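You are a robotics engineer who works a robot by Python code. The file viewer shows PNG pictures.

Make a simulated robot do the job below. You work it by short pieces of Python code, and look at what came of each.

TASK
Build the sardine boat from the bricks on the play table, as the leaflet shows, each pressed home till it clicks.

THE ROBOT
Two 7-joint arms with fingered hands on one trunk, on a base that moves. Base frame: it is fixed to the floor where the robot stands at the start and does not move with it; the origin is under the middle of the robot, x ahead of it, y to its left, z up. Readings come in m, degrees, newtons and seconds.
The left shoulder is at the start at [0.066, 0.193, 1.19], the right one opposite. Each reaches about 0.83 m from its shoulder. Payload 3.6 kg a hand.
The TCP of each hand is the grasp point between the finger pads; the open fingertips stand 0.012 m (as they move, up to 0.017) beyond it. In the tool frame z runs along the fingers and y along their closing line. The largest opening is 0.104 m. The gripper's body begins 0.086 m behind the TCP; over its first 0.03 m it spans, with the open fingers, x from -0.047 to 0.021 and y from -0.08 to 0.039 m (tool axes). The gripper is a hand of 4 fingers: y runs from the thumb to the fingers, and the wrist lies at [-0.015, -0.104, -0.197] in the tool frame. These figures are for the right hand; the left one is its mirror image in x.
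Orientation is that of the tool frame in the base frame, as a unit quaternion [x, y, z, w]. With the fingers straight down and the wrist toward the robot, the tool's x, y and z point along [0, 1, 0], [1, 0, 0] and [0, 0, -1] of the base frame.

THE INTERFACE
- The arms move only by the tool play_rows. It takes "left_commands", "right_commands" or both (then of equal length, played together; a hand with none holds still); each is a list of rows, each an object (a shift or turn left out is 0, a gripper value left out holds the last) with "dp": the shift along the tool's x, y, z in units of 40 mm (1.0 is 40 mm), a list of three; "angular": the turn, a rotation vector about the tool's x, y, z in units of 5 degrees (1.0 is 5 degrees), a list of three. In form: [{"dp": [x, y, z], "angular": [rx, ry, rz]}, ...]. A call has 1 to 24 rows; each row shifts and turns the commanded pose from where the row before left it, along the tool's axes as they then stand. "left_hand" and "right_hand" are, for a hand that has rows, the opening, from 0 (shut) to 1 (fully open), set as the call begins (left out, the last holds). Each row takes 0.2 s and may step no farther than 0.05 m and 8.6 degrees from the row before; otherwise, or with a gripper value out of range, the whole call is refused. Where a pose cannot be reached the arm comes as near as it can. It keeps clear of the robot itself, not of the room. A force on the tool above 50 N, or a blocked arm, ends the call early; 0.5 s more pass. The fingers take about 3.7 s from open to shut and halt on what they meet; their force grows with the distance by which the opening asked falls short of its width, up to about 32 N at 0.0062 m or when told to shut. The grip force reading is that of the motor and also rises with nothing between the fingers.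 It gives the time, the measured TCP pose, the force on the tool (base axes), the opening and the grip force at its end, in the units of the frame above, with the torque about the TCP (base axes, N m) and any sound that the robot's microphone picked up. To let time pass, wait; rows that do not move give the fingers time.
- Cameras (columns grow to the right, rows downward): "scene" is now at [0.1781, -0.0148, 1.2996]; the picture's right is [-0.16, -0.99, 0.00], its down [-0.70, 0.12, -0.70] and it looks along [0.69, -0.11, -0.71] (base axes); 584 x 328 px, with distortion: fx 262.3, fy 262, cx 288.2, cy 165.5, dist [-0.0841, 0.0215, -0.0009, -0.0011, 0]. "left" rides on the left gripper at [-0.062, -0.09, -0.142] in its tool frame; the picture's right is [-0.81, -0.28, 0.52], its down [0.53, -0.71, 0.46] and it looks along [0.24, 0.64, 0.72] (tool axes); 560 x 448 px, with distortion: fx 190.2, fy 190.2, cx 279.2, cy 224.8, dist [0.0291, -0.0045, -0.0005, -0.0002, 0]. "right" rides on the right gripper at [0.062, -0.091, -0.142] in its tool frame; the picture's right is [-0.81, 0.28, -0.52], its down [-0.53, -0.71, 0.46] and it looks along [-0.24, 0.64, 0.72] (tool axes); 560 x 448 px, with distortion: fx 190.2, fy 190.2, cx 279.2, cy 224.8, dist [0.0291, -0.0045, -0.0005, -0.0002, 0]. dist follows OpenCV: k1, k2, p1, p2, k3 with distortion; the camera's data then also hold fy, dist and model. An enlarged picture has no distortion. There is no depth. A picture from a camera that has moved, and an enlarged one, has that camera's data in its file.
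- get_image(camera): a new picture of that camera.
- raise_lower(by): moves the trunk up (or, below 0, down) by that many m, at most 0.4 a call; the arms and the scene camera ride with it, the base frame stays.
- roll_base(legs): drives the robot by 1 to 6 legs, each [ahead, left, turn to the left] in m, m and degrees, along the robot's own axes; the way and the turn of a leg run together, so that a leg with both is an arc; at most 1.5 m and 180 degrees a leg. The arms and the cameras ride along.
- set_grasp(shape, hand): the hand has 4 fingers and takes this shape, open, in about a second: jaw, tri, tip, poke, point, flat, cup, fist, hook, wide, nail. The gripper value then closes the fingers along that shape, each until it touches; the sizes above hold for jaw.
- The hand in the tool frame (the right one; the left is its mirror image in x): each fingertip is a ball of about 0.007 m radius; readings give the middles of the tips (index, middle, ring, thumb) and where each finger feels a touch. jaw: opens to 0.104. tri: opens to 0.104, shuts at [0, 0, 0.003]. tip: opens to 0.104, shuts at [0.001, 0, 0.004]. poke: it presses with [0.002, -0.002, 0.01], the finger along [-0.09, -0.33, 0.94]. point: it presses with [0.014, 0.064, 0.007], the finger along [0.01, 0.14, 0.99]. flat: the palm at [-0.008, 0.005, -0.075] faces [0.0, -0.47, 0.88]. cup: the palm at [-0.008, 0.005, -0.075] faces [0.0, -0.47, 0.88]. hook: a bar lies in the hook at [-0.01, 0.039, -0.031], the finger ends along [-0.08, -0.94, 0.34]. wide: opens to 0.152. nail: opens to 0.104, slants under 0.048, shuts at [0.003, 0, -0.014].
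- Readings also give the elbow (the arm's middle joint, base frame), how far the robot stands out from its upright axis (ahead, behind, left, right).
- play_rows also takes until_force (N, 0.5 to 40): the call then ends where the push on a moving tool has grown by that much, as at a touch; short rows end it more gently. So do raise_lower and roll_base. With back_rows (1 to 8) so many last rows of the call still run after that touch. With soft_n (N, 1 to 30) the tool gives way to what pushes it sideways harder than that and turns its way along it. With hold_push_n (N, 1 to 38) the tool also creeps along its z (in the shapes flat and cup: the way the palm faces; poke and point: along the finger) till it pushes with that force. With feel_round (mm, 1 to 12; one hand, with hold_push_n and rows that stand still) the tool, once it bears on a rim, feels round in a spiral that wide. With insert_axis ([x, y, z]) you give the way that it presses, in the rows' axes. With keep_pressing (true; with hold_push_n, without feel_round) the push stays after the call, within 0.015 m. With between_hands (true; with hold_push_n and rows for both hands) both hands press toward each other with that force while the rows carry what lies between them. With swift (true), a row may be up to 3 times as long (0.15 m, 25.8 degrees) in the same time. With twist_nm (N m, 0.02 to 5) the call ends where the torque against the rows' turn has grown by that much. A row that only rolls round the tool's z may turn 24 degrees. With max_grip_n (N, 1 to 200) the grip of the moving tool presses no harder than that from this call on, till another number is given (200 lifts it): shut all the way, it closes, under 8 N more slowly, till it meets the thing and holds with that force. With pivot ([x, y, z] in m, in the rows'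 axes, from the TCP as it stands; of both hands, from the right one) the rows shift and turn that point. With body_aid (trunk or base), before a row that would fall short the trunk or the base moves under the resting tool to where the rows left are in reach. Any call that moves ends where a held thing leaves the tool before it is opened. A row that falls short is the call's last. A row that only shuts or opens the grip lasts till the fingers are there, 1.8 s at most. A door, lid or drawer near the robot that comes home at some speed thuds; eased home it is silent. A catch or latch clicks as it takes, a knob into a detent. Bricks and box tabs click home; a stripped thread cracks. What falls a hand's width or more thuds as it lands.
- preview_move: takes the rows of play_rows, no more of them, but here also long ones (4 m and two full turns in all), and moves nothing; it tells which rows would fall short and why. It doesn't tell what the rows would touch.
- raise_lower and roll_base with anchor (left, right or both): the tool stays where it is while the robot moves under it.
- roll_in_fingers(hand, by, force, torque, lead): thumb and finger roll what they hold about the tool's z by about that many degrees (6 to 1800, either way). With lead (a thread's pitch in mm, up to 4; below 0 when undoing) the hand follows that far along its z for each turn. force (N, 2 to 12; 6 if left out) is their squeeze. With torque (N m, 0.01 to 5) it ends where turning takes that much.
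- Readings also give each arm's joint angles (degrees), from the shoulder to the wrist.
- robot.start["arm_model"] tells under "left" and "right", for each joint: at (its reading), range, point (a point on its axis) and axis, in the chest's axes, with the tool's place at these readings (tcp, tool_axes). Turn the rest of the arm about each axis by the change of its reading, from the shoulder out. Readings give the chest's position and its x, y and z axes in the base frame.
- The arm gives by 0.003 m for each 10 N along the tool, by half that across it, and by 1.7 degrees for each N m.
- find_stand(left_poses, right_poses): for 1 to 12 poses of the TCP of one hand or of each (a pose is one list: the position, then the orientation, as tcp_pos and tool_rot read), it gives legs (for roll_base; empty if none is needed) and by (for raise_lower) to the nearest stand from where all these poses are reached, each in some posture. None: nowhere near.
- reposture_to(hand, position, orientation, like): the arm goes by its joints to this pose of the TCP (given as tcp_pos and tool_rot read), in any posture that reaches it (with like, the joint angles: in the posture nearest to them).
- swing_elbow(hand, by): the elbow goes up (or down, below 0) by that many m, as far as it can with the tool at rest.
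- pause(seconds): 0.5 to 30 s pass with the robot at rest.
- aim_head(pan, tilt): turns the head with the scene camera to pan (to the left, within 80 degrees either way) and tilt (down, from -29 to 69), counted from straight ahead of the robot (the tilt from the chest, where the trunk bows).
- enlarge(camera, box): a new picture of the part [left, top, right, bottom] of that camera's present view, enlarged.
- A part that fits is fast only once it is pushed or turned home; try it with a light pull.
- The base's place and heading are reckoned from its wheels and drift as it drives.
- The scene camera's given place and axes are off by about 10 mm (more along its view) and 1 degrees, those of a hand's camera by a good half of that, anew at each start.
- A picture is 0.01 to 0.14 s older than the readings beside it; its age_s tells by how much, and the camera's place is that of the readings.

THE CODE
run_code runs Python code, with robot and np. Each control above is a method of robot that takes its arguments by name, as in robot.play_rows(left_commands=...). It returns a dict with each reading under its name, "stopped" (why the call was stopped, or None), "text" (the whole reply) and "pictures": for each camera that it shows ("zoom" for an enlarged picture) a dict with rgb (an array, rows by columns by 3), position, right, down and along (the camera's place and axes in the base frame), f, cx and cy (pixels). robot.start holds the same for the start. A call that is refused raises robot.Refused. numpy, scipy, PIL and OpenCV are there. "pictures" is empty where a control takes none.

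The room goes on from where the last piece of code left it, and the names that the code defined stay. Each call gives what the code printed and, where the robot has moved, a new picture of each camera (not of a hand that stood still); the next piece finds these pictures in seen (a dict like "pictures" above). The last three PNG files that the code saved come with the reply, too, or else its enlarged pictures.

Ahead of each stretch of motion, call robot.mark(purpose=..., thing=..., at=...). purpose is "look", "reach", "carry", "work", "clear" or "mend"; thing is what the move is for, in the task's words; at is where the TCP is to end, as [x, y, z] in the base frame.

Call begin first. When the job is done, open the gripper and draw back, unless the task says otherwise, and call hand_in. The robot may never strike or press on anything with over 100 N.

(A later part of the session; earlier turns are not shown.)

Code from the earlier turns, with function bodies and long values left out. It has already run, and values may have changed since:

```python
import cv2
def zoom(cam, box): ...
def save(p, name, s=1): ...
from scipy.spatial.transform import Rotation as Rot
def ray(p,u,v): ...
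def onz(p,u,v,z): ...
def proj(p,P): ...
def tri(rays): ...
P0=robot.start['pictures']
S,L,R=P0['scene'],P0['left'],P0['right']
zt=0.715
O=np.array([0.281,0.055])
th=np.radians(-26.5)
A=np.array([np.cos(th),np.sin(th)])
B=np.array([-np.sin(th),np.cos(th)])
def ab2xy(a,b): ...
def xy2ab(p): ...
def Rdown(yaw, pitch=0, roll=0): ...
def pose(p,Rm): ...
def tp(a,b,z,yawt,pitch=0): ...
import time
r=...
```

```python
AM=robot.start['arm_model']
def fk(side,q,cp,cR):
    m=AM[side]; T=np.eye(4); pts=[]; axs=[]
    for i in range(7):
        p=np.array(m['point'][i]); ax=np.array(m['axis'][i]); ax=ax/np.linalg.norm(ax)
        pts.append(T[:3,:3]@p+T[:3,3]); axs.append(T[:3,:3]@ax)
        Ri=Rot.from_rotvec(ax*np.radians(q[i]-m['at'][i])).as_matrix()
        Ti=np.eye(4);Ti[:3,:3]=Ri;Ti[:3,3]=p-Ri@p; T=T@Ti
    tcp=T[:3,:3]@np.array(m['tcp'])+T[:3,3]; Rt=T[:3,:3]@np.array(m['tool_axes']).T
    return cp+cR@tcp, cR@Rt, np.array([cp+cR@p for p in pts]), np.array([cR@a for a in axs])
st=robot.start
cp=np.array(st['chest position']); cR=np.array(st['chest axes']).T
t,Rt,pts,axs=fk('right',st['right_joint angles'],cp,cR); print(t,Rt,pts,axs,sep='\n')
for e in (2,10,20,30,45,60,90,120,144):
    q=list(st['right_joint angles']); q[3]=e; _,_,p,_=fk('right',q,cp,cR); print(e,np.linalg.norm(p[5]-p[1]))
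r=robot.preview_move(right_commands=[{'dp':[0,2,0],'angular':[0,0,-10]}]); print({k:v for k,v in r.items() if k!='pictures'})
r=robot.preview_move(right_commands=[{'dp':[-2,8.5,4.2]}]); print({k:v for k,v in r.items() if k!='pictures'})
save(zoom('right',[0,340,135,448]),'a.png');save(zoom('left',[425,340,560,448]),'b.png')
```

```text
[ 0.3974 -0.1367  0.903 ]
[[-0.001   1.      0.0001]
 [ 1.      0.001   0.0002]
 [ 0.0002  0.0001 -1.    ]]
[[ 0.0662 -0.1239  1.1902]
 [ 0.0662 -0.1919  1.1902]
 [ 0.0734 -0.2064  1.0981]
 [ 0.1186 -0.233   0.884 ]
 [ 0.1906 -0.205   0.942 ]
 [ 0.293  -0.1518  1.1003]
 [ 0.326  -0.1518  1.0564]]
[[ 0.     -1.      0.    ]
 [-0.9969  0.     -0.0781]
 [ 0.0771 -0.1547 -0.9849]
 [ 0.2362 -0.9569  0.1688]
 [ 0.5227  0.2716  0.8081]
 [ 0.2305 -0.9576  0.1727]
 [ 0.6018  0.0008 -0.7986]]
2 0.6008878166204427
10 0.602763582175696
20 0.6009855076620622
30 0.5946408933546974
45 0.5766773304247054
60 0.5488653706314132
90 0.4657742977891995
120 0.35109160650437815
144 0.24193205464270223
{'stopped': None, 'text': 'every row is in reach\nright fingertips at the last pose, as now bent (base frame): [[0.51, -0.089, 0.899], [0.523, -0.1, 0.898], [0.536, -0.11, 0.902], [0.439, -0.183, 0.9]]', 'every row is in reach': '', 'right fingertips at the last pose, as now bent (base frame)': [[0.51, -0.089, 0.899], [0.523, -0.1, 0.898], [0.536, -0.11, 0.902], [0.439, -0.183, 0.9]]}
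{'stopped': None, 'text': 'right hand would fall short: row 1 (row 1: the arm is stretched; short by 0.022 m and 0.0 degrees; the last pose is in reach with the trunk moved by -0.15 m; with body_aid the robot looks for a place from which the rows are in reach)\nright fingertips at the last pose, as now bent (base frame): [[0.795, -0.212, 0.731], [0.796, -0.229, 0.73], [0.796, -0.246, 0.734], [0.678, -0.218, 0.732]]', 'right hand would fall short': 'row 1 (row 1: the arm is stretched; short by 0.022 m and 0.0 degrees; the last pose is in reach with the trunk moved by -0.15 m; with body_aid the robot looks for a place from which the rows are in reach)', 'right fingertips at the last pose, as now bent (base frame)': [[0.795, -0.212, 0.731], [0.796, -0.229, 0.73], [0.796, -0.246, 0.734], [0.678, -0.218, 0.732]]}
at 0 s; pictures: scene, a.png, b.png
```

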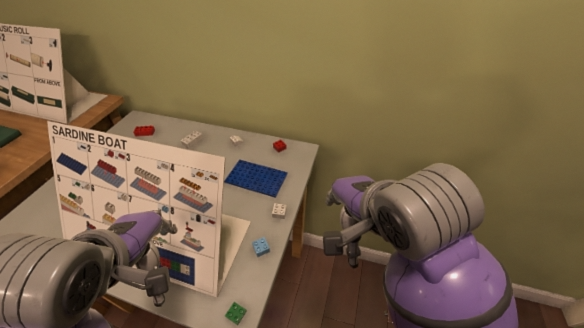

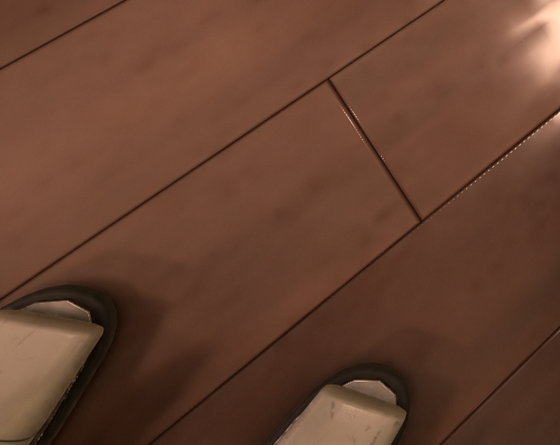

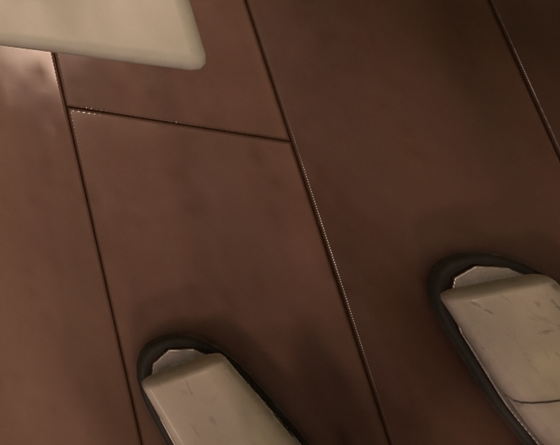

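```python
ST=dict(robot.start)
def zoom_at(cam,P,half=None,base=None,rad=None):
    p=base if base is not None else robot.get_image(camera=cam)['pictures'][cam]
    H,W=p['rgb'].shape[:2]
    uv=proj(p,P)
    lo=uv.min(0);hi=uv.max(0);c=(lo+hi)/2
    hw=max((hi[0]-lo[0])/2+6,((hi[1]-lo[1])/2+6)*W/H,W/12 if half is None else half); hh=hw*H/W
    c[0]=np.clip(c[0],hw,W-hw);c[1]=np.clip(c[1],hh,H-hh)
    z=zoom(cam,[c[0]-hw,c[1]-hh,c[0]+hw,c[1]+hh]); z=dict(z); z['cam']=cam
    return z
E0={}
for n,P in [('green',[0.342,0.072,0.72]),('lblue',[0.475,0.0075,0.73]),('w22',[0.571,-0.049,0.73]),('red22',[0.836,-0.088,0.725])]:
    for cam in ('scene','left','right'):
        E0[n,cam]=zoom_at(cam,P,base=P0[cam])
PC=np.array([[0.7085,0.1,0.715],[0.798,0.05,.715],[0.7136,-0.095,.715],[0.6242,-0.045,.715]])
for cam in ('scene','left','right'): E0['plate',cam]=zoom_at(cam,PC,base=P0[cam])
for n,P in [('red24',[1.005,0.385,0.72]),('w24a',[0.929,0.213,0.72]),('slope',[0.894,0.056,0.72])]:
    for cam in ('scene','right'):
        E0[n,cam]=zoom_at(cam,P,base=P0[cam])
def mosaic(ps,name,cols=2,s=1):
    ims=[np.asarray(p['rgb'] if isinstance(p,dict) else p) for p in ps]
    h=max(i.shape[0] for i in ims);w=max(i.shape[1] for i in ims);rows=(len(ims)+cols-1)//cols
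    M=np.zeros((h*rows,w*cols,3),np.uint8)
    for k,i in enumerate(ims): M[(k//cols)*h:(k//cols)*h+i.shape[0],(k%cols)*w:(k%cols)*w+i.shape[1]]=i
    save(M,name,s)
mosaic([E0['green','left'],E0['lblue','left'],E0['lblue','right'],E0['plate','right']],'a.png')
mosaic([E0[n,'scene'] for n in ('red24','w24a','slope','plate')],'b.png')
print(robot.get_image(camera='right').keys())
```

```text
dict_keys(['stopped', 'text', 'taken', 'pictures'])
at 0 s; pictures: a.png, b.png
```

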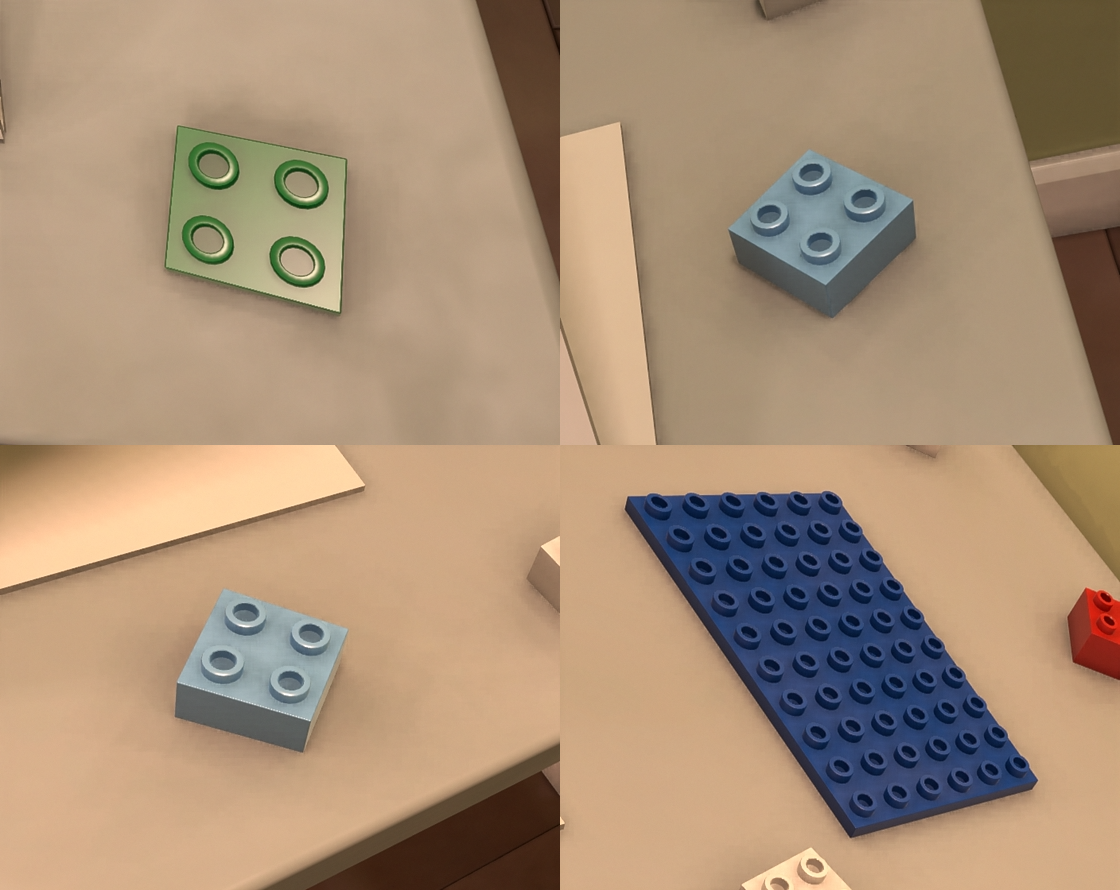

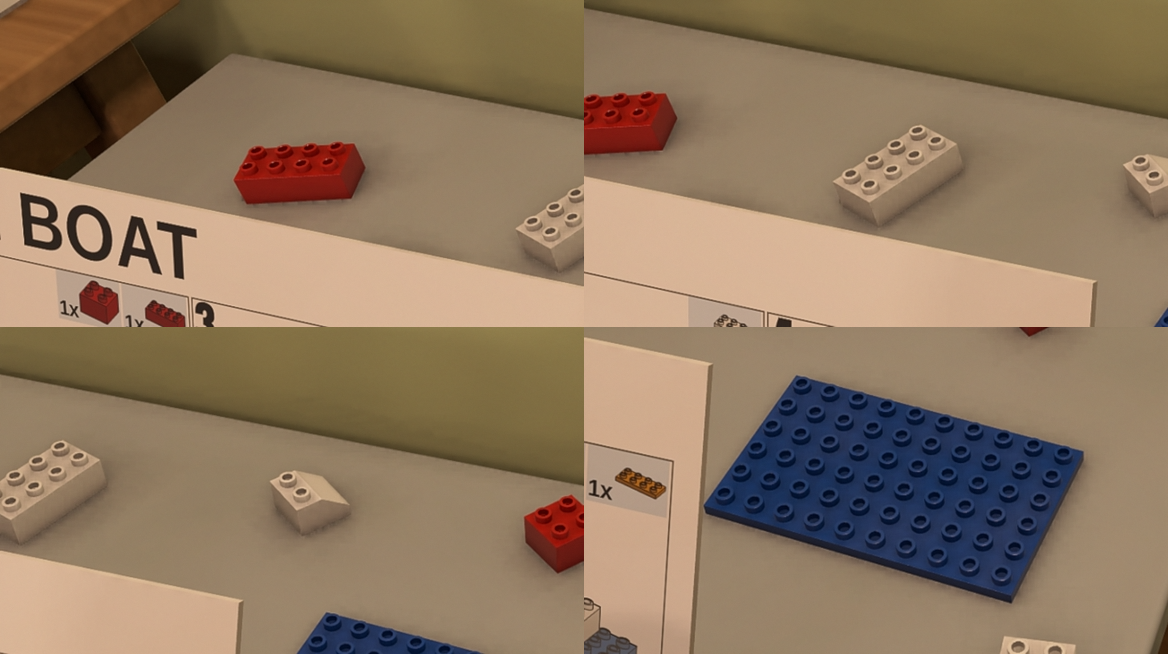

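```python
from scipy.optimize import least_squares
from scipy.ndimage import map_coordinates, gaussian_filter
DIM=dict(p=0.016,hb=0.0192,hp=0.0064,rs=0.0047,ri=0.003,hs=0.004,gap=0.0001)
PARTS={'plate':(10,6,'hp','box'),'red24':(4,2,'hb','box'),'red22':(2,2,'hb','box'),'w24a':(4,2,'hb','box'),'w24b':(4,2,'hb','box'),
 'or22':(2,2,'hp','box'),'or24':(4,2,'hp','box'),'green':(2,2,'hp','box'),'slope':(2,2,'hb','slope'),'w22':(2,2,'hb','box'),'lblue':(2,2,'hb','box'),'red23':(3,2,'hp','box'),'black':(1,1,'hb','round')}
DIM['lip']=0.0035
def model(name,D=None):
    """edge samples (points,tangents,kind) and solids; origin bottom centre; slope falls toward -x"""
    D=D or DIM; nx,ny,hk,kind=PARTS[name]; p=D['p'];h=D[hk]; X=nx*p/2-D['gap'];Y=ny*p/2-D['gap']
    P=[];Tn=[];K=[];sol=[]
    def seg(a,b,n,k):
        a=np.array(a,float);b=np.array(b,float)
        for t in np.linspace(0.1,0.9,n) if n<12 else np.linspace(0.04,0.96,n): P.append(a+t*(b-a));Tn.append((b-a)/np.linalg.norm(b-a));K.append(k)
    def circ(c,r,n,k):
        for t in (np.arange(n)+.5)*2*np.pi/n: P.append(np.array(c)+r*np.array([np.cos(t),np.sin(t),0]));Tn.append([-np.sin(t),np.cos(t),0]);K.append(k)
    planes=[([1,0,0],X),([-1,0,0],X),([0,1,0],Y),([0,-1,0],Y),([0,0,1],h),([0,0,-1],0)]
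    studs=[((i-(nx-1)/2)*p,(j-(ny-1)/2)*p) for i in range(nx) for j in range(ny)]
    nv=7 if hk=='hb' else 3
    if kind=='box':
        for s in (1,-1):
            for z,k in ((h,0),(0,1)):
                seg([-X,s*Y,z],[X,s*Y,z],7*nx,k);seg([s*X,-Y,z],[s*X,Y,z],7*ny,k)
            for s2 in (1,-1): seg([s*X,s2*Y,0],[s*X,s2*Y,h],nv,2)
        sol.append(('poly',planes))
    elif kind=='slope':
        l=D['lip']; studs=[s for s in studs if s[0]>0]
        for s in (1,-1):
            seg([-X,s*Y,0],[X,s*Y,0],14,1);seg([s*X,-Y,0],[s*X,Y,0],14,1)
            seg([0,s*Y,h],[X,s*Y,h],7,0);seg([0,s*Y,h],[-X,s*Y,l],9,0);seg([X,s*Y,0],[X,s*Y,h],7,2);seg([-X,s*Y,0],[-X,s*Y,l],2,2)
        seg([X,-Y,h],[X,Y,h],14,0);seg([0,-Y,h],[0,Y,h],14,0);seg([-X,-Y,l],[-X,Y,l],14,0)
        n=np.array([-(h-l),0,X]);n=n/np.linalg.norm(n); sol.append(('poly',planes+[(n,n[2]*h)]))
    else:
        circ([0,0,h],X,24,0);circ([0,0,0],X,24,1); sol.append(('cyl',(0,0,X,0,h)))
    ns=8 if name=='plate' else 14
    for x,y in studs:
        circ([x,y,h+D['hs']],D['rs'],ns,3);circ([x,y,h+D['hs']],D['ri'],ns,4);circ([x,y,h],D['rs'],ns,5); sol.append(('cyl',(x,y,D['rs'],h,h+D['hs'])))
    return np.array(P),np.array(Tn,float),np.array(K),sol
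def blocked(sol,P,C,eps=0.00012):
    d=C-P; out=np.zeros(len(P),bool)
    with np.errstate(all='ignore'):
      for k,s in sol:
        t0=np.zeros(len(P));t1=np.ones(len(P))
        if k=='poly': pl=s
        else:
            x,y,r,z0,z1=s; pl=[([0,0,1],z1),([0,0,-1],-z0+ 2*eps)]
            ox=P[:,0]-x;oy=P[:,1]-y;a=d[:,0]**2+d[:,1]**2;b=ox*d[:,0]+oy*d[:,1];c=ox*ox+oy*oy-(r-eps)**2;q=b*b-a*c
            sq=np.sqrt(np.maximum(q,0));t0=np.maximum(t0,(-b-sq)/a);t1=np.where(q>0,np.minimum(t1,(-b+sq)/a),-1)
        for n,o in pl:
            n=np.array(n,float);den=d@n;num=o-eps-P@n;t=num/den
            t1=np.where(den>0,np.minimum(t1,t),t1);t0=np.where(den<0,np.maximum(t0,t),t0)
        out|=t0<t1
    return out
def T_of(p,Rm):
    T=np.eye(4);T[:3,:3]=Rm;T[:3,3]=p;return T
def Tflat(x,y,z,yaw): return T_of([x,y,z],Rot.from_euler('z',yaw,degrees=True).as_matrix())
def Tdelta(v): return T_of(np.array(v[:3])*1e-3,Rot.from_rotvec(np.radians(v[3:6])).as_matrix())
def ap(T,P): return np.asarray(P)@T[:3,:3].T+T[:3,3]
inv=np.linalg.inv
def camT(p):
    Rm=np.array([p['right'],p['down'],p['along']]).T; u,_,vt=np.linalg.svd(Rm); return T_of(p['position'],u@vt)
CAL={'scene':np.zeros(6),'left':np.zeros(6),'right':np.zeros(6)}
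def camC(p): return camT(p)@Tdelta(CAL[p['cam']])
def corr(p,cam=None):
    q=dict(p); q['cam']=cam or p['cam']; T=camC(q); q.update(position=T[:3,3],right=T[:3,0],down=T[:3,1],along=T[:3,2]); return q
def pj(p,Pc): return np.stack([p['f']*Pc[:,0]/Pc[:,2]+p['cx'],p['f']*Pc[:,1]/Pc[:,2]+p['cy']],1)
_MC={}
def mdl(name):
    k=(name,tuple(DIM.values()))
    if k not in _MC:_MC[k]=model(name)
    return _MC[k]
def visible(name,Tco,occ=()):
    P,Tn,K,sol=mdl(name); v=~blocked(sol,P,inv(Tco)[:3,3])
    for n2,Tc2 in occ:
        T=inv(Tc2); v&=~blocked(mdl(n2)[3],ap(T@Tco,P),T[:3,3])
    return v
def match(p,name,Tco,rng=6,occ=(),mask=None,kinds=None,thr=2.0):
    P,Tn,K,sol=mdl(name); v=visible(name,Tco,occ)
    if kinds is not None: v&=np.isin(K,kinds)
    uv=pj(p,ap(Tco,P)); t=pj(p,ap(Tco,P+1e-4*Tn))-uv; t/=np.linalg.norm(t,axis=1)[:,None]+1e-12; n=np.stack([-t[:,1],t[:,0]],1)
    H,W=p['rgb'].shape[:2]; v&=(uv[:,0]>3)&(uv[:,0]<W-4)&(uv[:,1]>3)&(uv[:,1]<H-4)
    mask=p.get('mask') if mask is None else mask
    idx=np.where(v)[0]
    if mask is not None: idx=idx[~mask[uv[idx,1].astype(int),uv[idx,0].astype(int)]]
    if len(idx)==0: return idx,np.zeros((0,2)),np.zeros((0,2))
    if 'sm' not in p: p['sm']=gaussian_filter(np.sqrt(np.asarray(p['rgb'],float)+8)*20,(0.8,0.8,0))
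    s=np.arange(-rng-1,rng+1.01,0.25)
    prof=0
    for o in (-1,0,1):
        Q=uv[idx,None,:]+s[None,:,None]*n[idx,None,:]+o*t[idx,None,:]
        prof=prof+np.stack([map_coordinates(p['sm'][:,:,c],[Q[...,1],Q[...,0]],order=1,mode='nearest') for c in range(3)],-1)/3
    g=np.linalg.norm(prof[:,4:]-prof[:,:-4],axis=2); s2=s[2:-2]
    pk=np.zeros_like(g,bool);pk[:,1:-1]=(g[:,1:-1]>=g[:,2:])&(g[:,1:-1]>g[:,:-2])
    sc=np.where(pk&(g>thr),np.minimum(g,25)*np.exp(-0.5*(s2/(0.7*rng))**2),0); j=sc.argmax(1); ok=sc.max(1)>0
    idx=idx[ok]; return idx,uv[idx]+s2[j[ok]][:,None]*n[idx],n[idx]
def resid(p,name,Tco,m,P=None):
    P=mdl(name)[0] if P is None else P
    return ((pj(p,ap(Tco,P[m[0]]))-m[1])*m[2]).sum(1)
def fitfree(p,name,Tco,rngs=(8,5,3,2,2),**kw):
    for rg in rngs:
        m=match(p,name,Tco,rg,**kw)
        s=least_squares(lambda v:np.r_[resid(p,name,Tco@Tdelta(v),m),v*0.05],np.zeros(6),loss='cauchy',f_scale=max(0.5,rg/4))
        Tco=Tco@Tdelta(s.x)
    r=resid(p,name,Tco,m); return Tco,m,float(np.median(abs(r)))
def draw(p,items,s=2,occ=True):
    im=cv2.resize(np.asarray(p['rgb']).astype(np.uint8),None,fx=s,fy=s,interpolation=cv2.INTER_CUBIC)
    for k,(name,Tco) in enumerate(items):
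        v=visible(name,Tco,[it for j,it in enumerate(items) if j!=k] if occ else ())
        for u in pj(p,ap(Tco,mdl(name)[0][v])):
            if abs(u).max()<5000: cv2.circle(im,(int(round((u[0]+.5)*s-.5)),int(round((u[1]+.5)*s-.5))),1,(0,255,255) if k%2 else (0,255,0),-1)
    return im
def pnp(p,P,uv):
    K=np.array([[p['f'],0,p['cx']],[0,p['f'],p['cy']],[0,0,1.]])
    ok,rv,tv=cv2.solvePnP(np.array(P,float),np.array(uv,float),K,None,flags=cv2.SOLVEPNP_SQPNP)
    return T_of(tv.ravel(),cv2.Rodrigues(rv)[0])
def topc(name):
    nx,ny,hk,_=PARTS[name];X=nx*.008;Y=ny*.008;h=DIM[hk]; return [[-X,-Y,h],[X,-Y,h],[X,Y,h],[-X,Y,h]]  # ccw from above
F0={}
init={('plate','right'):[(627-560,497-445),(853-560,828-445),(1037-560,779-445),(833-560,494-445)],
('plate','scene'):[(705-584,507-327),(1012-584,596-327),(1083-584,451-327),(797-584,376-327)],
('lblue','left'):[(729-560,231),(827-560,284),(914-560,202),(809-560,150)],
('lblue','right'):[(177,683-445),(309,719-445),(347,630-445),(225,589-445)],
('green','left'):[(165,267),(340,312),(347,159),(177,126)]}
ims=[]
for (n,c),uv in init.items():
    p=E0[n,c]; T,m,e=fitfree(p,n,pnp(p,topc(n),uv),rngs=(4,3,2,2)); F0[n,c]=T; W=camT(p)@T
    print(n,c,e,len(m[0]),W[:3,3],Rot.from_matrix(W[:3,:3]).as_euler('xyz',degrees=True)); ims.append(draw(p,[(n,T)]))
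save(ims[0],'a.png');save(ims[3],'b.png');save(ims[4],'c.png')
```

```text
plate right 0.25647685156715655 1515 [0.6971 0.0037 0.7203] [   0.0315    0.2385 -119.3236]
plate scene 0.2537278822228817 1583 [ 0.6949 -0.0058  0.7281] [  -0.0192   -0.252  -119.5086]
lblue left 0.8670520177317382 159 [0.4972 0.0038 0.7204] [  54.3078   42.6879 -139.4802]
lblue right 0.25308587500761737 246 [0.4736 0.0102 0.7174] [  0.2963  -0.0124 -73.6157]
green left 0.3808086551030114 222 [0.3466 0.0756 0.7112] [   1.2037    2.2007 -128.9147]
at 0 s; pictures: a.png, b.png, c.png
```

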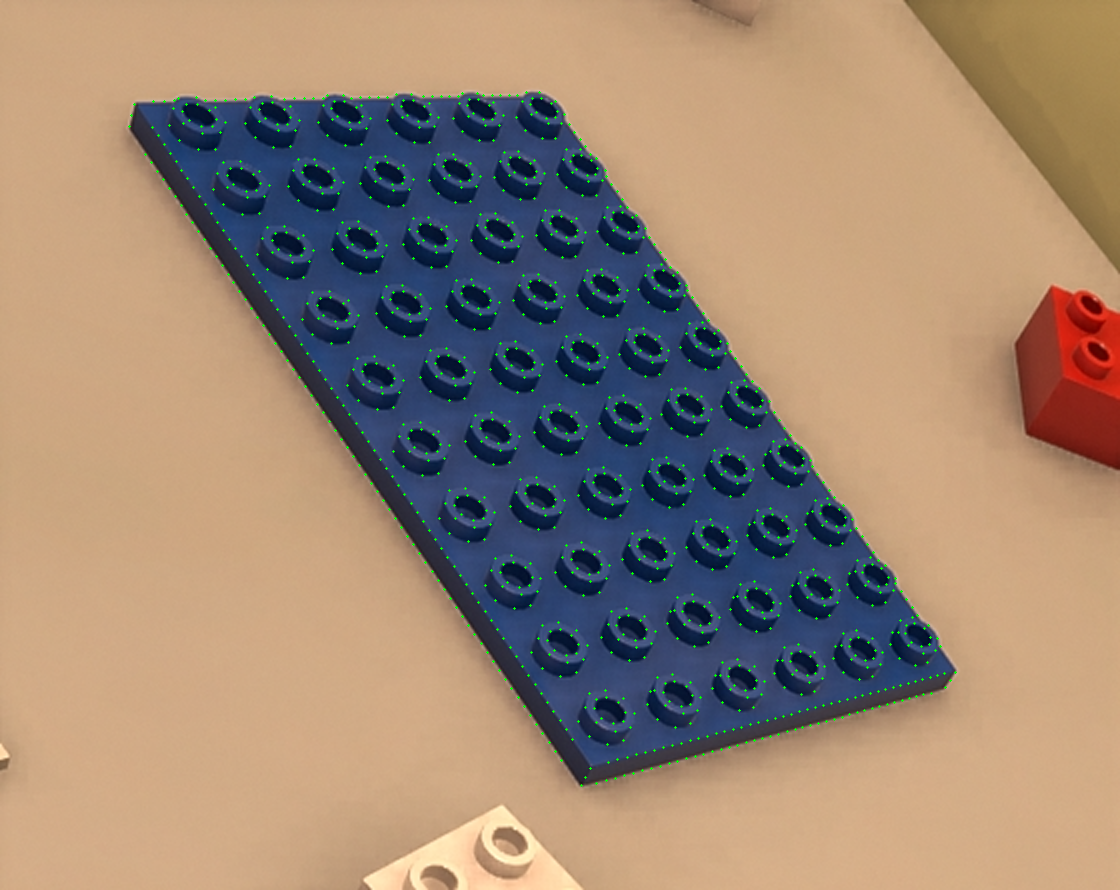

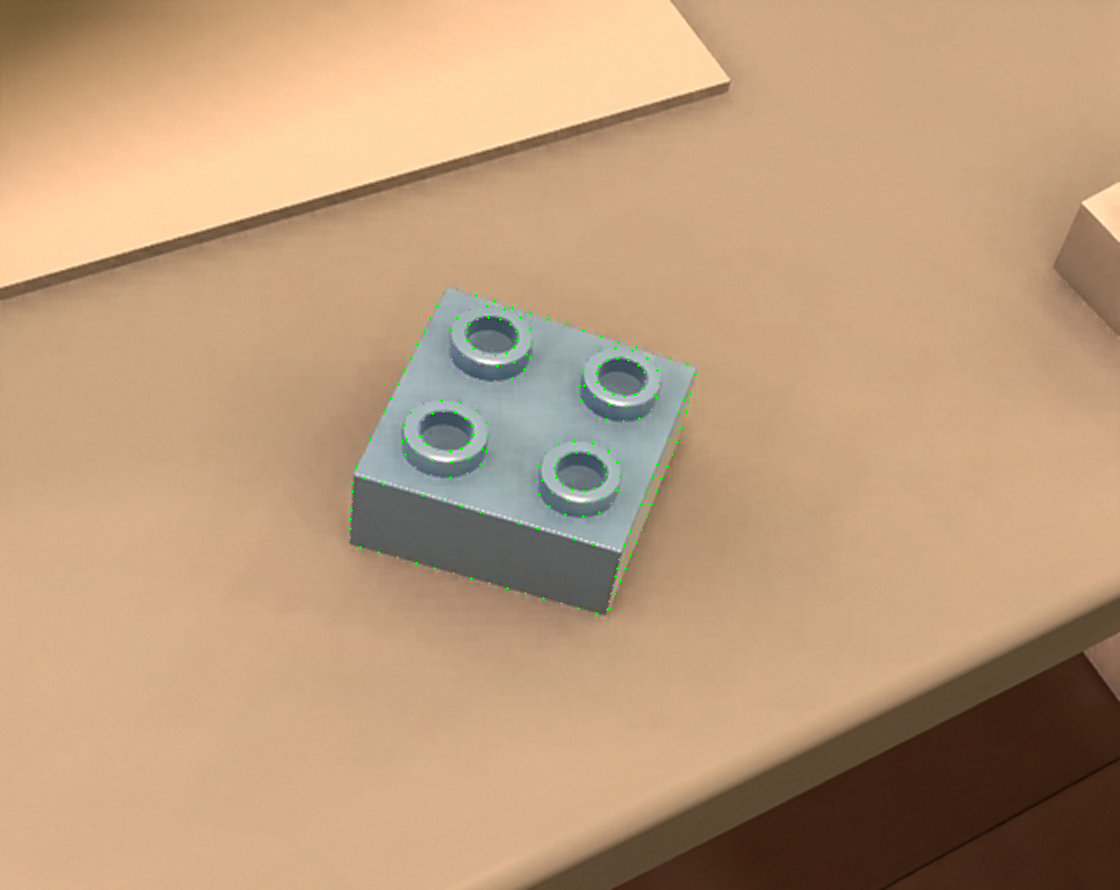

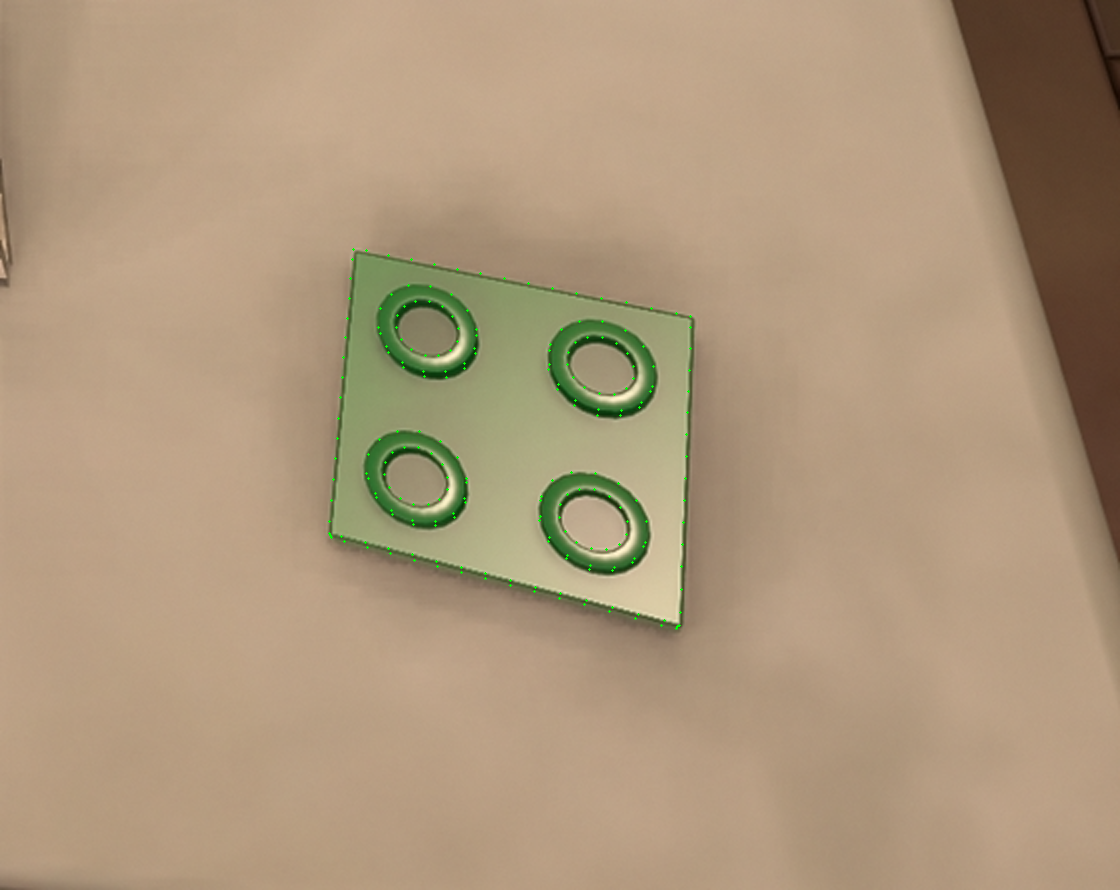

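```python
ZT=0.719
def score(p,name,Tco,occ=()):
    P,Tn,K,sol=mdl(name); v=visible(name,Tco,occ)
    return v
def gradmaps(p,sig):
    k='g%s'%sig
    if k not in p:
        a=np.sqrt(np.asarray(p['rgb'],float)+8)*20
        gx=gaussian_filter(a,(0.9,0.9,0),order=(0,1,0));gy=gaussian_filter(a,(0.9,0.9,0),order=(1,0,0))
        ms=[]
        for t in np.arange(8)*np.pi/8:
            g=np.linalg.norm(gx*np.cos(t)+gy*np.sin(t),axis=2); g2=np.linalg.norm(-gx*np.sin(t)+gy*np.cos(t),axis=2)
            ms.append(gaussian_filter(np.clip(g-g2-0.4,0,5),sig))
        p[k]=np.array(ms,np.float32)
    return p[k]
def search_flat(p,name,xy,z,yaws,px=50,sig=2):
    G=gradmaps(p,sig); C=inv(camC(p)); P,Tn,K,sol=mdl(name); best=(-1,)
    H,W=G.shape[1:]; sh=np.arange(-px,px+1,2); SX,SY=np.meshgrid(sh,sh)
    for yw in yaws:
        T=C@Tflat(*xy,z,yw); v=visible(name,T); uv=pj(p,ap(T,P[v])); t=pj(p,ap(T,P[v]+1e-4*Tn[v]))-uv
        b=np.round((np.arctan2(t[:,1],t[:,0])+np.pi/2)/(np.pi/8)).astype(int)%8
        U=np.clip(np.round(uv[:,0]).astype(int)[:,None]+SX.ravel(),0,W-1);V=np.clip(np.round(uv[:,1]).astype(int)[:,None]+SY.ravel(),0,H-1)
        w=np.where(K[v]<3,1.5,1.0)
        sc=(G[b[:,None],V,U]*w[:,None]).sum(0)/w.sum(); j=sc.argmax()
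        if sc[j]>best[0]:
            h=DIM[PARTS[name][2]]; c=pj(p,ap(T,[[0,0,h]]))[0]+[SX.ravel()[j],SY.ravel()[j]]
            best=(sc[j],onz(corr(p),*c,z+h)[:2],yw)
    return best
def fitflat(ps,name,xyy,z=None,rngs=(5,3,2,2),freez=False,occ=None):
    x=np.r_[np.array(xyy[:3],float),ZT if z is None else z]
    Cs=[inv(camC(p)) for p in ps]
    f=lambda v:Tflat(x[0]+v[0]*1e-3,x[1]+v[1]*1e-3,x[3]+(v[3]*1e-3 if freez else 0),x[2]+v[2])
    v=np.zeros(4)
    for rg in rngs:
        ms=[match(p,name,C@f(v),rg) for p,C in zip(ps,Cs)]
        fun=lambda v:np.concatenate([resid(p,name,C@f(v),m) for p,C,m in zip(ps,Cs,ms)]+[v*0.01])
        v=least_squares(fun,v,loss='cauchy',f_scale=max(.5,rg/4)).x
    r=fun(v)
    return np.array([x[0]+v[0]*1e-3,x[1]+v[1]*1e-3,x[2]+v[2],x[3]+(v[3]*1e-3 if freez else 0)]),round(float(np.median(abs(r))),2),len(r)
def locate(p,name,xy,yaws=None,px=60,z=None):
    z=ZT if z is None else z
    nx,ny,_,kind=PARTS[name]
    if yaws is None: yaws=[0] if kind=='round' else np.arange(0,360 if kind=='slope' else (90 if nx==ny else 180),4)
    s,xy,yw=search_flat(p,name,xy,z,yaws,px)
    s,xy,yw=search_flat(p,name,xy,z,yw+np.arange(-4,5,2),8)
    return fitflat([p],name,[*xy,yw],z)
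guess={'green':(0.342,0.072),'lblue':(0.475,0.0075),'w22':(0.571,-0.049),'red22':(0.830,-0.088),'red24':(0.99,0.38),'w24a':(0.92,0.21),'slope':(0.885,0.056)}
OBS=[]; OBJ={}
for (n,c),p in E0.items():
    if n=='plate':
        if c=='left': continue
        W=camT(p)@F0[n,c]; x=[W[0,3],W[1,3],-119.4]; T=F0[n,c]
    else:
        if (n,c)==('red24','right'): continue
        yaws=None if (0,n) not in OBJ else OBJ[0,n][2]+np.arange(-8,9,4)
        x,e,k=locate(p,n,guess[n],yaws); x,e,k=fitflat([p],n,x,freez=True); print(n,c,x,e,k); T=inv(camC(p))@Tflat(x[0],x[1],x[3],x[2])
    OBJ.setdefault((0,n),np.array(x[:3])); OBS.append(dict(p=p,name=n,key=(0,n),T=T))
# sizes
keys=['hb','hp','rs','ri','hs','gap','lip']
for it in range(3):
    for o in OBS: o['m']=match(o['p'],o['name'],o['T'],2.5)
    base={o['name']:model(o['name'])[0] for o in OBS}
    J={n:np.array([(model(n,{**DIM,k:DIM[k]+1e-4})[0]-base[n])*10 for k in keys]) for n in base}
    def fun(v):
        return np.concatenate([resid(o['p'],o['name'],o['T']@Tdelta(v[7+6*i:13+6*i]),o['m'],base[o['name']]+np.tensordot(v[:7],J[o['name']],1)) for i,o in enumerate(OBS)]+[v*0.1])
    v=least_squares(fun,np.zeros(7+6*len(OBS)),loss='cauchy',f_scale=0.5,max_nfev=15).x
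    for k,d in zip(keys,v): DIM[k]+=d*1e-3
    for i,o in enumerate(OBS): o['T']=o['T']@Tdelta(v[7+6*i:13+6*i])
    print({k:round(x*1e3,2) for k,x in DIM.items()})
```

```text
green scene [ 0.3387  0.0653 50.9242  0.7235] 0.3 242
green left [ 0.3455  0.0757 50.926   0.7153] 0.27 241
green right [ 0.3389  0.0734 51.167   0.7183] 0.46 238
lblue scene [ 0.4735  0.0013 16.2487  0.7225] 0.25 249
lblue left [ 0.4798  0.0115 16.1495  0.7135] 0.26 250
lblue right [ 0.4735  0.0102 16.4063  0.7175] 0.26 247
w22 scene [ 0.565  -0.0552 72.2593  0.7249] 0.25 246
w22 left [ 0.5715 -0.0444 71.8398  0.7151] 0.27 248
w22 right [ 0.5663 -0.0462 72.2683  0.718 ] 0.25 252
red22 scene [ 0.8199 -0.092  26.4321  0.7217] 0.26 249
red22 left [ 0.8264 -0.0821 26.0007  0.7139] 0.25 237
red22 right [ 0.82   -0.0815 26.4258  0.7171] 0.26 243
red24 scene [ 0.9843  0.3762 85.867   0.7201] 0.28 422
w24a scene [  0.8989   0.1958 135.4145   0.726 ] 0.26 419
w24a right [  0.898    0.2051 135.4124   0.7219] 0.27 413
slope scene [  0.8618   0.0451 117.0036   0.7315] 0.27 181
slope right [  0.8656   0.0546 117.2597   0.7225] 0.26 171
{'p': 16.0, 'hb': np.float64(19.07), 'hp': np.float64(5.92), 'rs': np.float64(4.59), 'ri': np.float64(2.82), 'hs': np.float64(4.19), 'gap': np.float64(0.25), 'lip': np.float64(6.81)}
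{'p': 16.0, 'hb': np.float64(19.04), 'hp': np.float64(5.91), 'rs': np.float64(4.59), 'ri': np.float64(2.82), 'hs': np.float64(4.19), 'gap': np.float64(0.26), 'lip': np.float64(6.92)}
{'p': 16.0, 'hb': np.float64(19.05), 'hp': np.float64(5.91), 'rs': np.float64(4.59), 'ri': np.float64(2.82), 'hs': np.float64(4.19), 'gap': np.float64(0.26), 'lip': np.float64(6.92)}
at 0 s; pictures: none, as the robot has not moved
```

```python
DIM.update(hb=0.0191,hp=0.0061,rs=0.0046,ri=0.00282,hs=0.0042,gap=0.00025,lip=0.0069)
def Tt(side,s=None):
    s=s or ST; return T_of(s[side+'_tcp_pos'],Rot.from_quat(s[side+'_tool_rot']).as_matrix())
def row(T0,T1):
    D=inv(T0)@T1; return {'dp':[float(x) for x in D[:3,3]/0.04],'angular':[float(x) for x in Rot.from_matrix(D[:3,:3]).as_rotvec(degrees=True)/5]}
for z in (0.73,0.95,1.3):
  for x in (0.72,0.75,0.78,0.81,0.84,0.87,0.9,0.95) if z<1.2 else (0.66,0.68,0.7,0.72):
    r=robot.preview_move(right_commands=[row(Tt('right'),T_of([x,-0.18,z],Rdown(0)))]); print(z,x,r['text'].split('\n')[0][50:190])
```

```text
0.73 0.72  is stretched; short by 0.006 m and 0.0 degrees; the last pose is in reach with the trunk moved by -0.1 m; with body_aid the robot looks for
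0.73 0.75  is stretched; short by 0.034 m and 0.0 degrees; the last pose is in reach with the trunk moved by -0.2 m; with body_aid the robot looks for
0.73 0.78  is stretched; short by 0.062 m and 0.0 degrees; the last pose is in reach with the trunk moved by -0.25 m; with body_aid the robot looks fo
0.73 0.81  is stretched; short by 0.089 m and 0.0 degrees; the last pose is in reach with the trunk moved by -0.25 m; with body_aid the robot looks fo
0.73 0.84  is stretched; short by 0.117 m and 0.0 degrees; the last pose is in reach with the trunk moved by -0.35 m; with body_aid the robot looks fo
0.73 0.87  is stretched; short by 0.145 m and 0.0 degrees; no clear posture reaches the last pose from here; it does with the base 0.1 m ahead and 0.0
0.73 0.9  is stretched; short by 0.174 m and 0.0 degrees; no clear posture reaches the last pose from here; it does with the base 0.2 m ahead and 0.0
0.73 0.95  is stretched; short by 0.222 m and 0.0 degrees; no clear posture reaches the last pose from here; it does with the base 0.2 m ahead and 0.0
0.95 0.72 
0.95 0.75 
0.95 0.78  is stretched; short by 0.009 m and 0.0 degrees; the last pose is in reach with the trunk moved by -0.05 m; with body_aid the robot looks fo
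0.95 0.81  is stretched; short by 0.039 m and 0.0 degrees; no clear posture reaches the last pose from here; it does with the base 0.1 m ahead and 0.0
0.95 0.84  is stretched; short by 0.07 m and 0.0 degrees; no clear posture reaches the last pose from here; it does with the base 0.1 m ahead and 0.0 
0.95 0.87  is stretched; short by 0.1 m and 0.0 degrees; no clear posture reaches the last pose from here; it does with the base 0.2 m ahead and 0.0 t
0.95 0.9  is stretched; short by 0.131 m and 0.0 degrees; no clear posture reaches the last pose from here; it does with the base 0.2 m ahead and 0.0
0.95 0.95  is stretched; short by 0.181 m and 0.0 degrees; no clear posture reaches the last pose from here; it does with the base 0.3 m ahead and 0.0
1.3 0.66 
1.3 0.68 
1.3 0.7  is stretched; short by 0.012 m and 0.0 degrees; the last pose is in reach with the trunk moved by 0.05 m; with body_aid the robot looks for
1.3 0.72  is stretched; short by 0.03 m and 0.0 degrees; no clear posture reaches the last pose from here; it does with the base 0.1 m ahead and 0.0
at 0 s; pictures: scene
```

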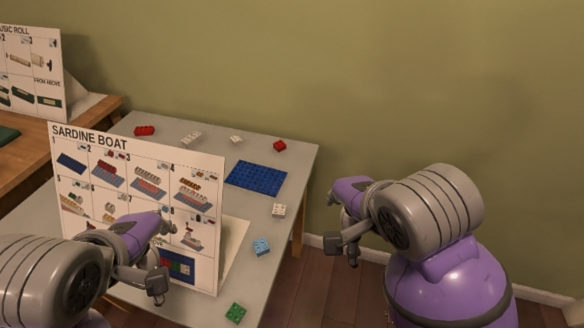

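```python
for dx,dy in ((0,-0.3),(0,-0.5),(-0.1,-0.6),(0.1,-0.6)):
    r=robot.find_stand(left_poses=[pose([dx+0.45,dy+0.35,0.95],Rdown(0)),pose([dx+0.45,dy-0.05,0.95],Rdown(0))],right_poses=[pose([dx+0.45,dy-0.45,0.95],Rdown(0)),pose([dx+0.45,dy+0.05,0.95],Rdown(0))]); print(dx,dy,r['legs'],r['by'])
from scipy.spatial.transform import Slerp
from scipy.interpolate import PchipInterpolator
def path(T0,ways,step=0.035,astep=7.5,ease=True):
    """smooth poses through waypoints (4x4), eased at both ends"""
    Ts=[T0]+list(ways); P=np.array([T[:3,3] for T in Ts]); Rs=Rot.from_matrix([T[:3,:3] for T in Ts])
    d=np.array([max(np.linalg.norm(P[i+1]-P[i])/step,np.degrees((Rs[i].inv()*Rs[i+1]).magnitude())/astep,1e-3) for i in range(len(Ts)-1)])
    u=np.r_[0,np.cumsum(d)]; f=PchipInterpolator(u,P); sl=Slerp(u,Rs)
    uu=np.linspace(0,u[-1],600); PP=f(uu); RR=sl(uu)
    c=np.r_[0,np.cumsum(np.maximum(np.linalg.norm(np.diff(PP,axis=0),axis=1)/step,np.degrees((RR[:-1].inv()*RR[1:]).magnitude())/astep)+1e-9)]
    n=max(1,int(np.ceil(c[-1]+(1 if ease and c[-1]>1.5 else 0)-1e-3))); w=np.ones(n)
    if ease and n>2: w[0]=w[-1]=0.5
    ui=np.clip(np.interp(np.cumsum(w)/w.sum()*c[-1],c,uu),0,u[-1])
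    return [T_of(f(x),sl(x).as_matrix()) for x in ui]
def rows_of(T0,Ts):
    out=[]
    for T in Ts: out.append(row(T0,T)); T0=T
    return out
TL=path(Tt('left'),[T_of([0.35,0.31,0.93],Rdown(35)),T_of([0.20,0.50,0.95],Rdown(75))],step=0.04)
print(len(TL),robot.preview_move(left_commands=rows_of(Tt('left'),TL))['text'])
for k,v in OBJ.items(): print(k,xy2ab(v),v[2]+26.5)
```

```text
0 -0.3 [[0.0, -0.225, 0.0]] -0.1
0 -0.5 [[0.0, -0.375, 0.0]] -0.1
-0.1 -0.6 [[-0.075, -0.45, 0.0]] -0.1
0.1 -0.6 [[0.075, -0.525, 0.0]] -0.1
12 left hand would fall short: row 1, 2, 3, 4 (row 1: joint 4 at its end (1 is at the shoulder); short by 0.009 m and 2.0 degrees; the last pose is in reach with the trunk moved by 0.05 m; with body_aid the robot looks for a place from which the rows are in reach)
left fingertips at the last pose, as now bent (base frame): [[0.22, 0.553, 0.946], [0.204, 0.558, 0.945], [0.188, 0.563, 0.949], [0.184, 0.441, 0.947]]
(0, 'green') [0.0471 0.0349] 77.42419262244931
(0, 'lblue') [0.1963 0.0378] 42.748697179394966
(0, 'w22') [0.3033 0.0281] 98.75931651727666
(0, 'red22') [0.5478 0.1089] 52.93209703105584
(0, 'plate') [0.3976 0.1303] -92.9
(0, 'red24') [0.4861 0.6012] 112.36696570105873
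(0, 'w24a') [0.4901 0.4018] 161.91454232166726
(0, 'slope') [0.5242 0.2503] 143.5036138901111
at 0 s; pictures: scene
```

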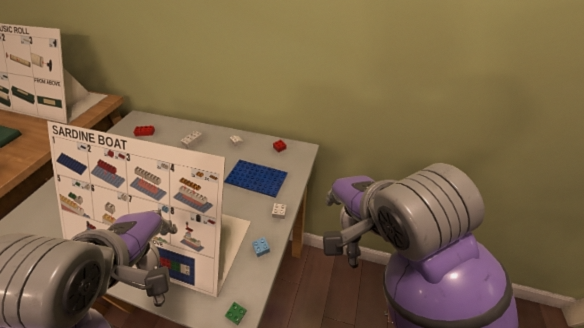

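```python
def lp(phi,r,z): return T_of([0.066+r*np.cos(np.radians(phi-6)),0.193+r*np.sin(np.radians(phi-6)),z],Rdown(phi))
TL=path(Tt('left'),[lp(20,0.34,0.89),lp(45,0.35,0.89),lp(70,0.35,0.89)],step=0.04)
n=len(TL); T0=Tt('right'); T1=T_of([0.41,-0.22,0.90],Rdown(-15))
def lerpT(T0,T1,s): return T_of(T0[:3,3]*(1-s)+T1[:3,3]*s,Slerp([0,1],Rot.from_matrix([T0[:3,:3],T1[:3,:3]]))(s).as_matrix())
TR=[lerpT(T0,T1,(1-np.cos(np.pi*(i+1)/n))/2) for i in range(n)]
pv=robot.preview_move(left_commands=rows_of(Tt('left'),TL),right_commands=rows_of(T0,TR)); print(n,pv['text'])
def upd(r,show=True):
    ST.update({k:v for k,v in r.items()})
    if show:
        for l in r['text'].split('\n'):
            if not l.startswith('left_'): print(l)
    return r
if 'every row is in reach' in pv['text']:
    robot.mark(purpose='clear',thing='leaflet',at=[float(x) for x in TL[-1][:3,3]])
    r=upd(robot.play_rows(left_commands=rows_of(Tt('left'),TL),right_commands=rows_of(T0,TR))); print(r['left_tcp_pos'],r['left_elbow'],r['left_joint angles'])
```

```text
12 every row is in reach
left fingertips at the last pose, as now bent (base frame): [[0.244, 0.558, 0.886], [0.229, 0.565, 0.885], [0.213, 0.572, 0.889], [0.199, 0.45, 0.887]]
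right fingertips at the last pose, as now bent (base frame): [[0.468, -0.23, 0.899], [0.465, -0.247, 0.898], [0.461, -0.263, 0.902], [0.354, -0.205, 0.899]]
time_s: 2.9
right_tcp_pos: [0.41, -0.2209, 0.9015]
right_tool_rot: [0.792, 0.611, 0.0, -0.001]
right_wrist_force: [-0.1, 0.6, 1.4]
right_wrist_torque: [0.04, -0.01, -0.01]
right_opening: 0.1036
right_grip_force: 0.0
right_shape: jaw
right_fingertips: [[0.006, 0.0587, 0.0025], [-0.0119, 0.059, 0.004], [-0.0274, 0.0592, 0.0005], [-0.0004, -0.0591, 0.0018]]
right_joint angles: [30.1, 14.9, -2.8, 140.7, 2.7, -108.7, 23.1]
right_elbow: [0.1165, -0.2719, 0.8923]
left joints allow a turn about the tool's z of: [250.0, -230.0]
right joints allow a turn about the tool's z of: [60.0, -250.0]
trunk travel left (down, up): [-0.422, 0.114]
robot x, y, heading: [0.0013, -0.0005, -0.1]
stands out: [0.484, 0.26, 0.583, 0.331]
chest position: [0.0482, 0.0007, 1.1993]
chest axes: [[0.8964, 0.0, -0.4432], [0.0, 1.0, 0.0], [0.4432, 0.0, 0.8964]]
head pan, tilt: [-9.4, 45.6]
[0.2182, 0.5065, 0.8891] [-0.0216, 0.2868, 0.9031] [6.9, 13.2, 56.6, 139.6, 9.8, -103.1, 28.7]
at 3 s; pictures: scene, right, left
```

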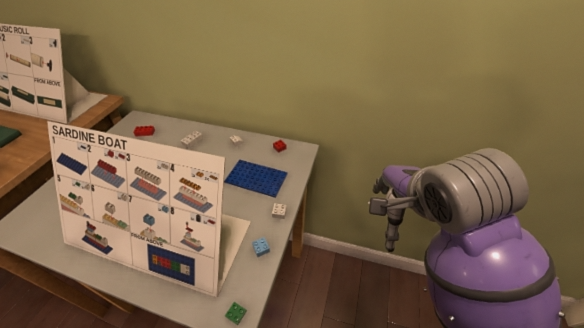

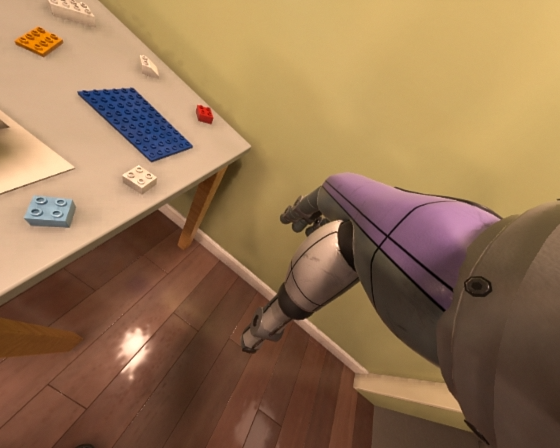

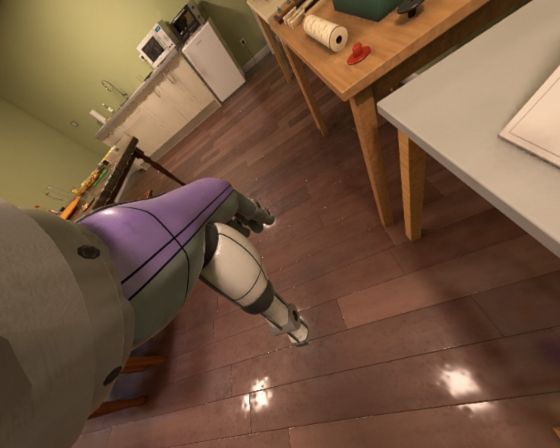

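```python
save(zoom('scene',[95,188,180,240]),'a.png',2); save(zoom('scene',[62,212,146,262]),'b.png',2); save(zoom('scene',[125,232,222,290]),'c.png',2)
for uv in [(165,360),(147,400)]: p=onz(seen['left'],*uv,0); print('chair',p,xy2ab(p))
for uv in [(195,238),(355,390),(184,248)]: p=onz(seen['right'],*uv,0); print('wall',p,xy2ab(p))
def corners(name,T):
    nx,ny,hk,_=PARTS[name]; return ap(T,[[sx*nx*.008,sy*ny*.008,z] for sx in(1,-1) for sy in(1,-1) for z in (0,DIM[hk]+.004)])
def objT(x,z=None): return Tflat(x[0],x[1],ZT if z is None else z,x[2])
def observe(ep,n,cam,base,add=True,px=40):
    x=OBJ[ep,n]; p=zoom_at(cam,corners(n,objT(x)),base=corr(base,cam))
    x,e,k=locate(p,n,x[:2],x[2]+np.array([-2,0,2]),px=px); x,e,k=fitflat([p],n,x,freez=True)
    T=inv(camC(p))@objT(x,x[3]); T,m,e2=fitfree(p,n,T,rngs=(2,2)) if n=='plate' else (T,0,0)
    print(n,cam,x,e,k); p['tcp']=Tt(cam) if cam!='scene' else None
    if add: OBS.append(dict(p=p,name=n,key=(ep,n),T=T))
    return p,T
for n in ('plate','lblue','w22','red22','slope'): observe(0,n,'right',seen['right'])
```

```text
chair [-1.0392  1.3219  0.    ] [-1.7468  0.5447]
chair [-1.2353  1.2009  0.    ] [-1.8683  0.3489]
wall [ 0.8434 -0.1824  0.    ] [0.6092 0.0385]
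wall [ 0.204  -1.2951  0.    ] [ 0.5335 -1.2426]
wall [ 0.7708 -0.1488  0.    ] [0.5293 0.0362]
plate right [   0.6939    0.0062 -119.3317    0.7221] 0.25 1520
lblue right [ 0.4747 -0.0036 16.512   0.7205] 0.3 104
w22 right [ 0.5623 -0.0439 72.244   0.7209] 0.25 246
red22 right [ 0.814  -0.0781 26.6032  0.7201] 0.24 242
slope right [  0.864    0.0576 117.5508   0.7231] 0.25 188
at 3 s; pictures: a.png, b.png, c.png
```

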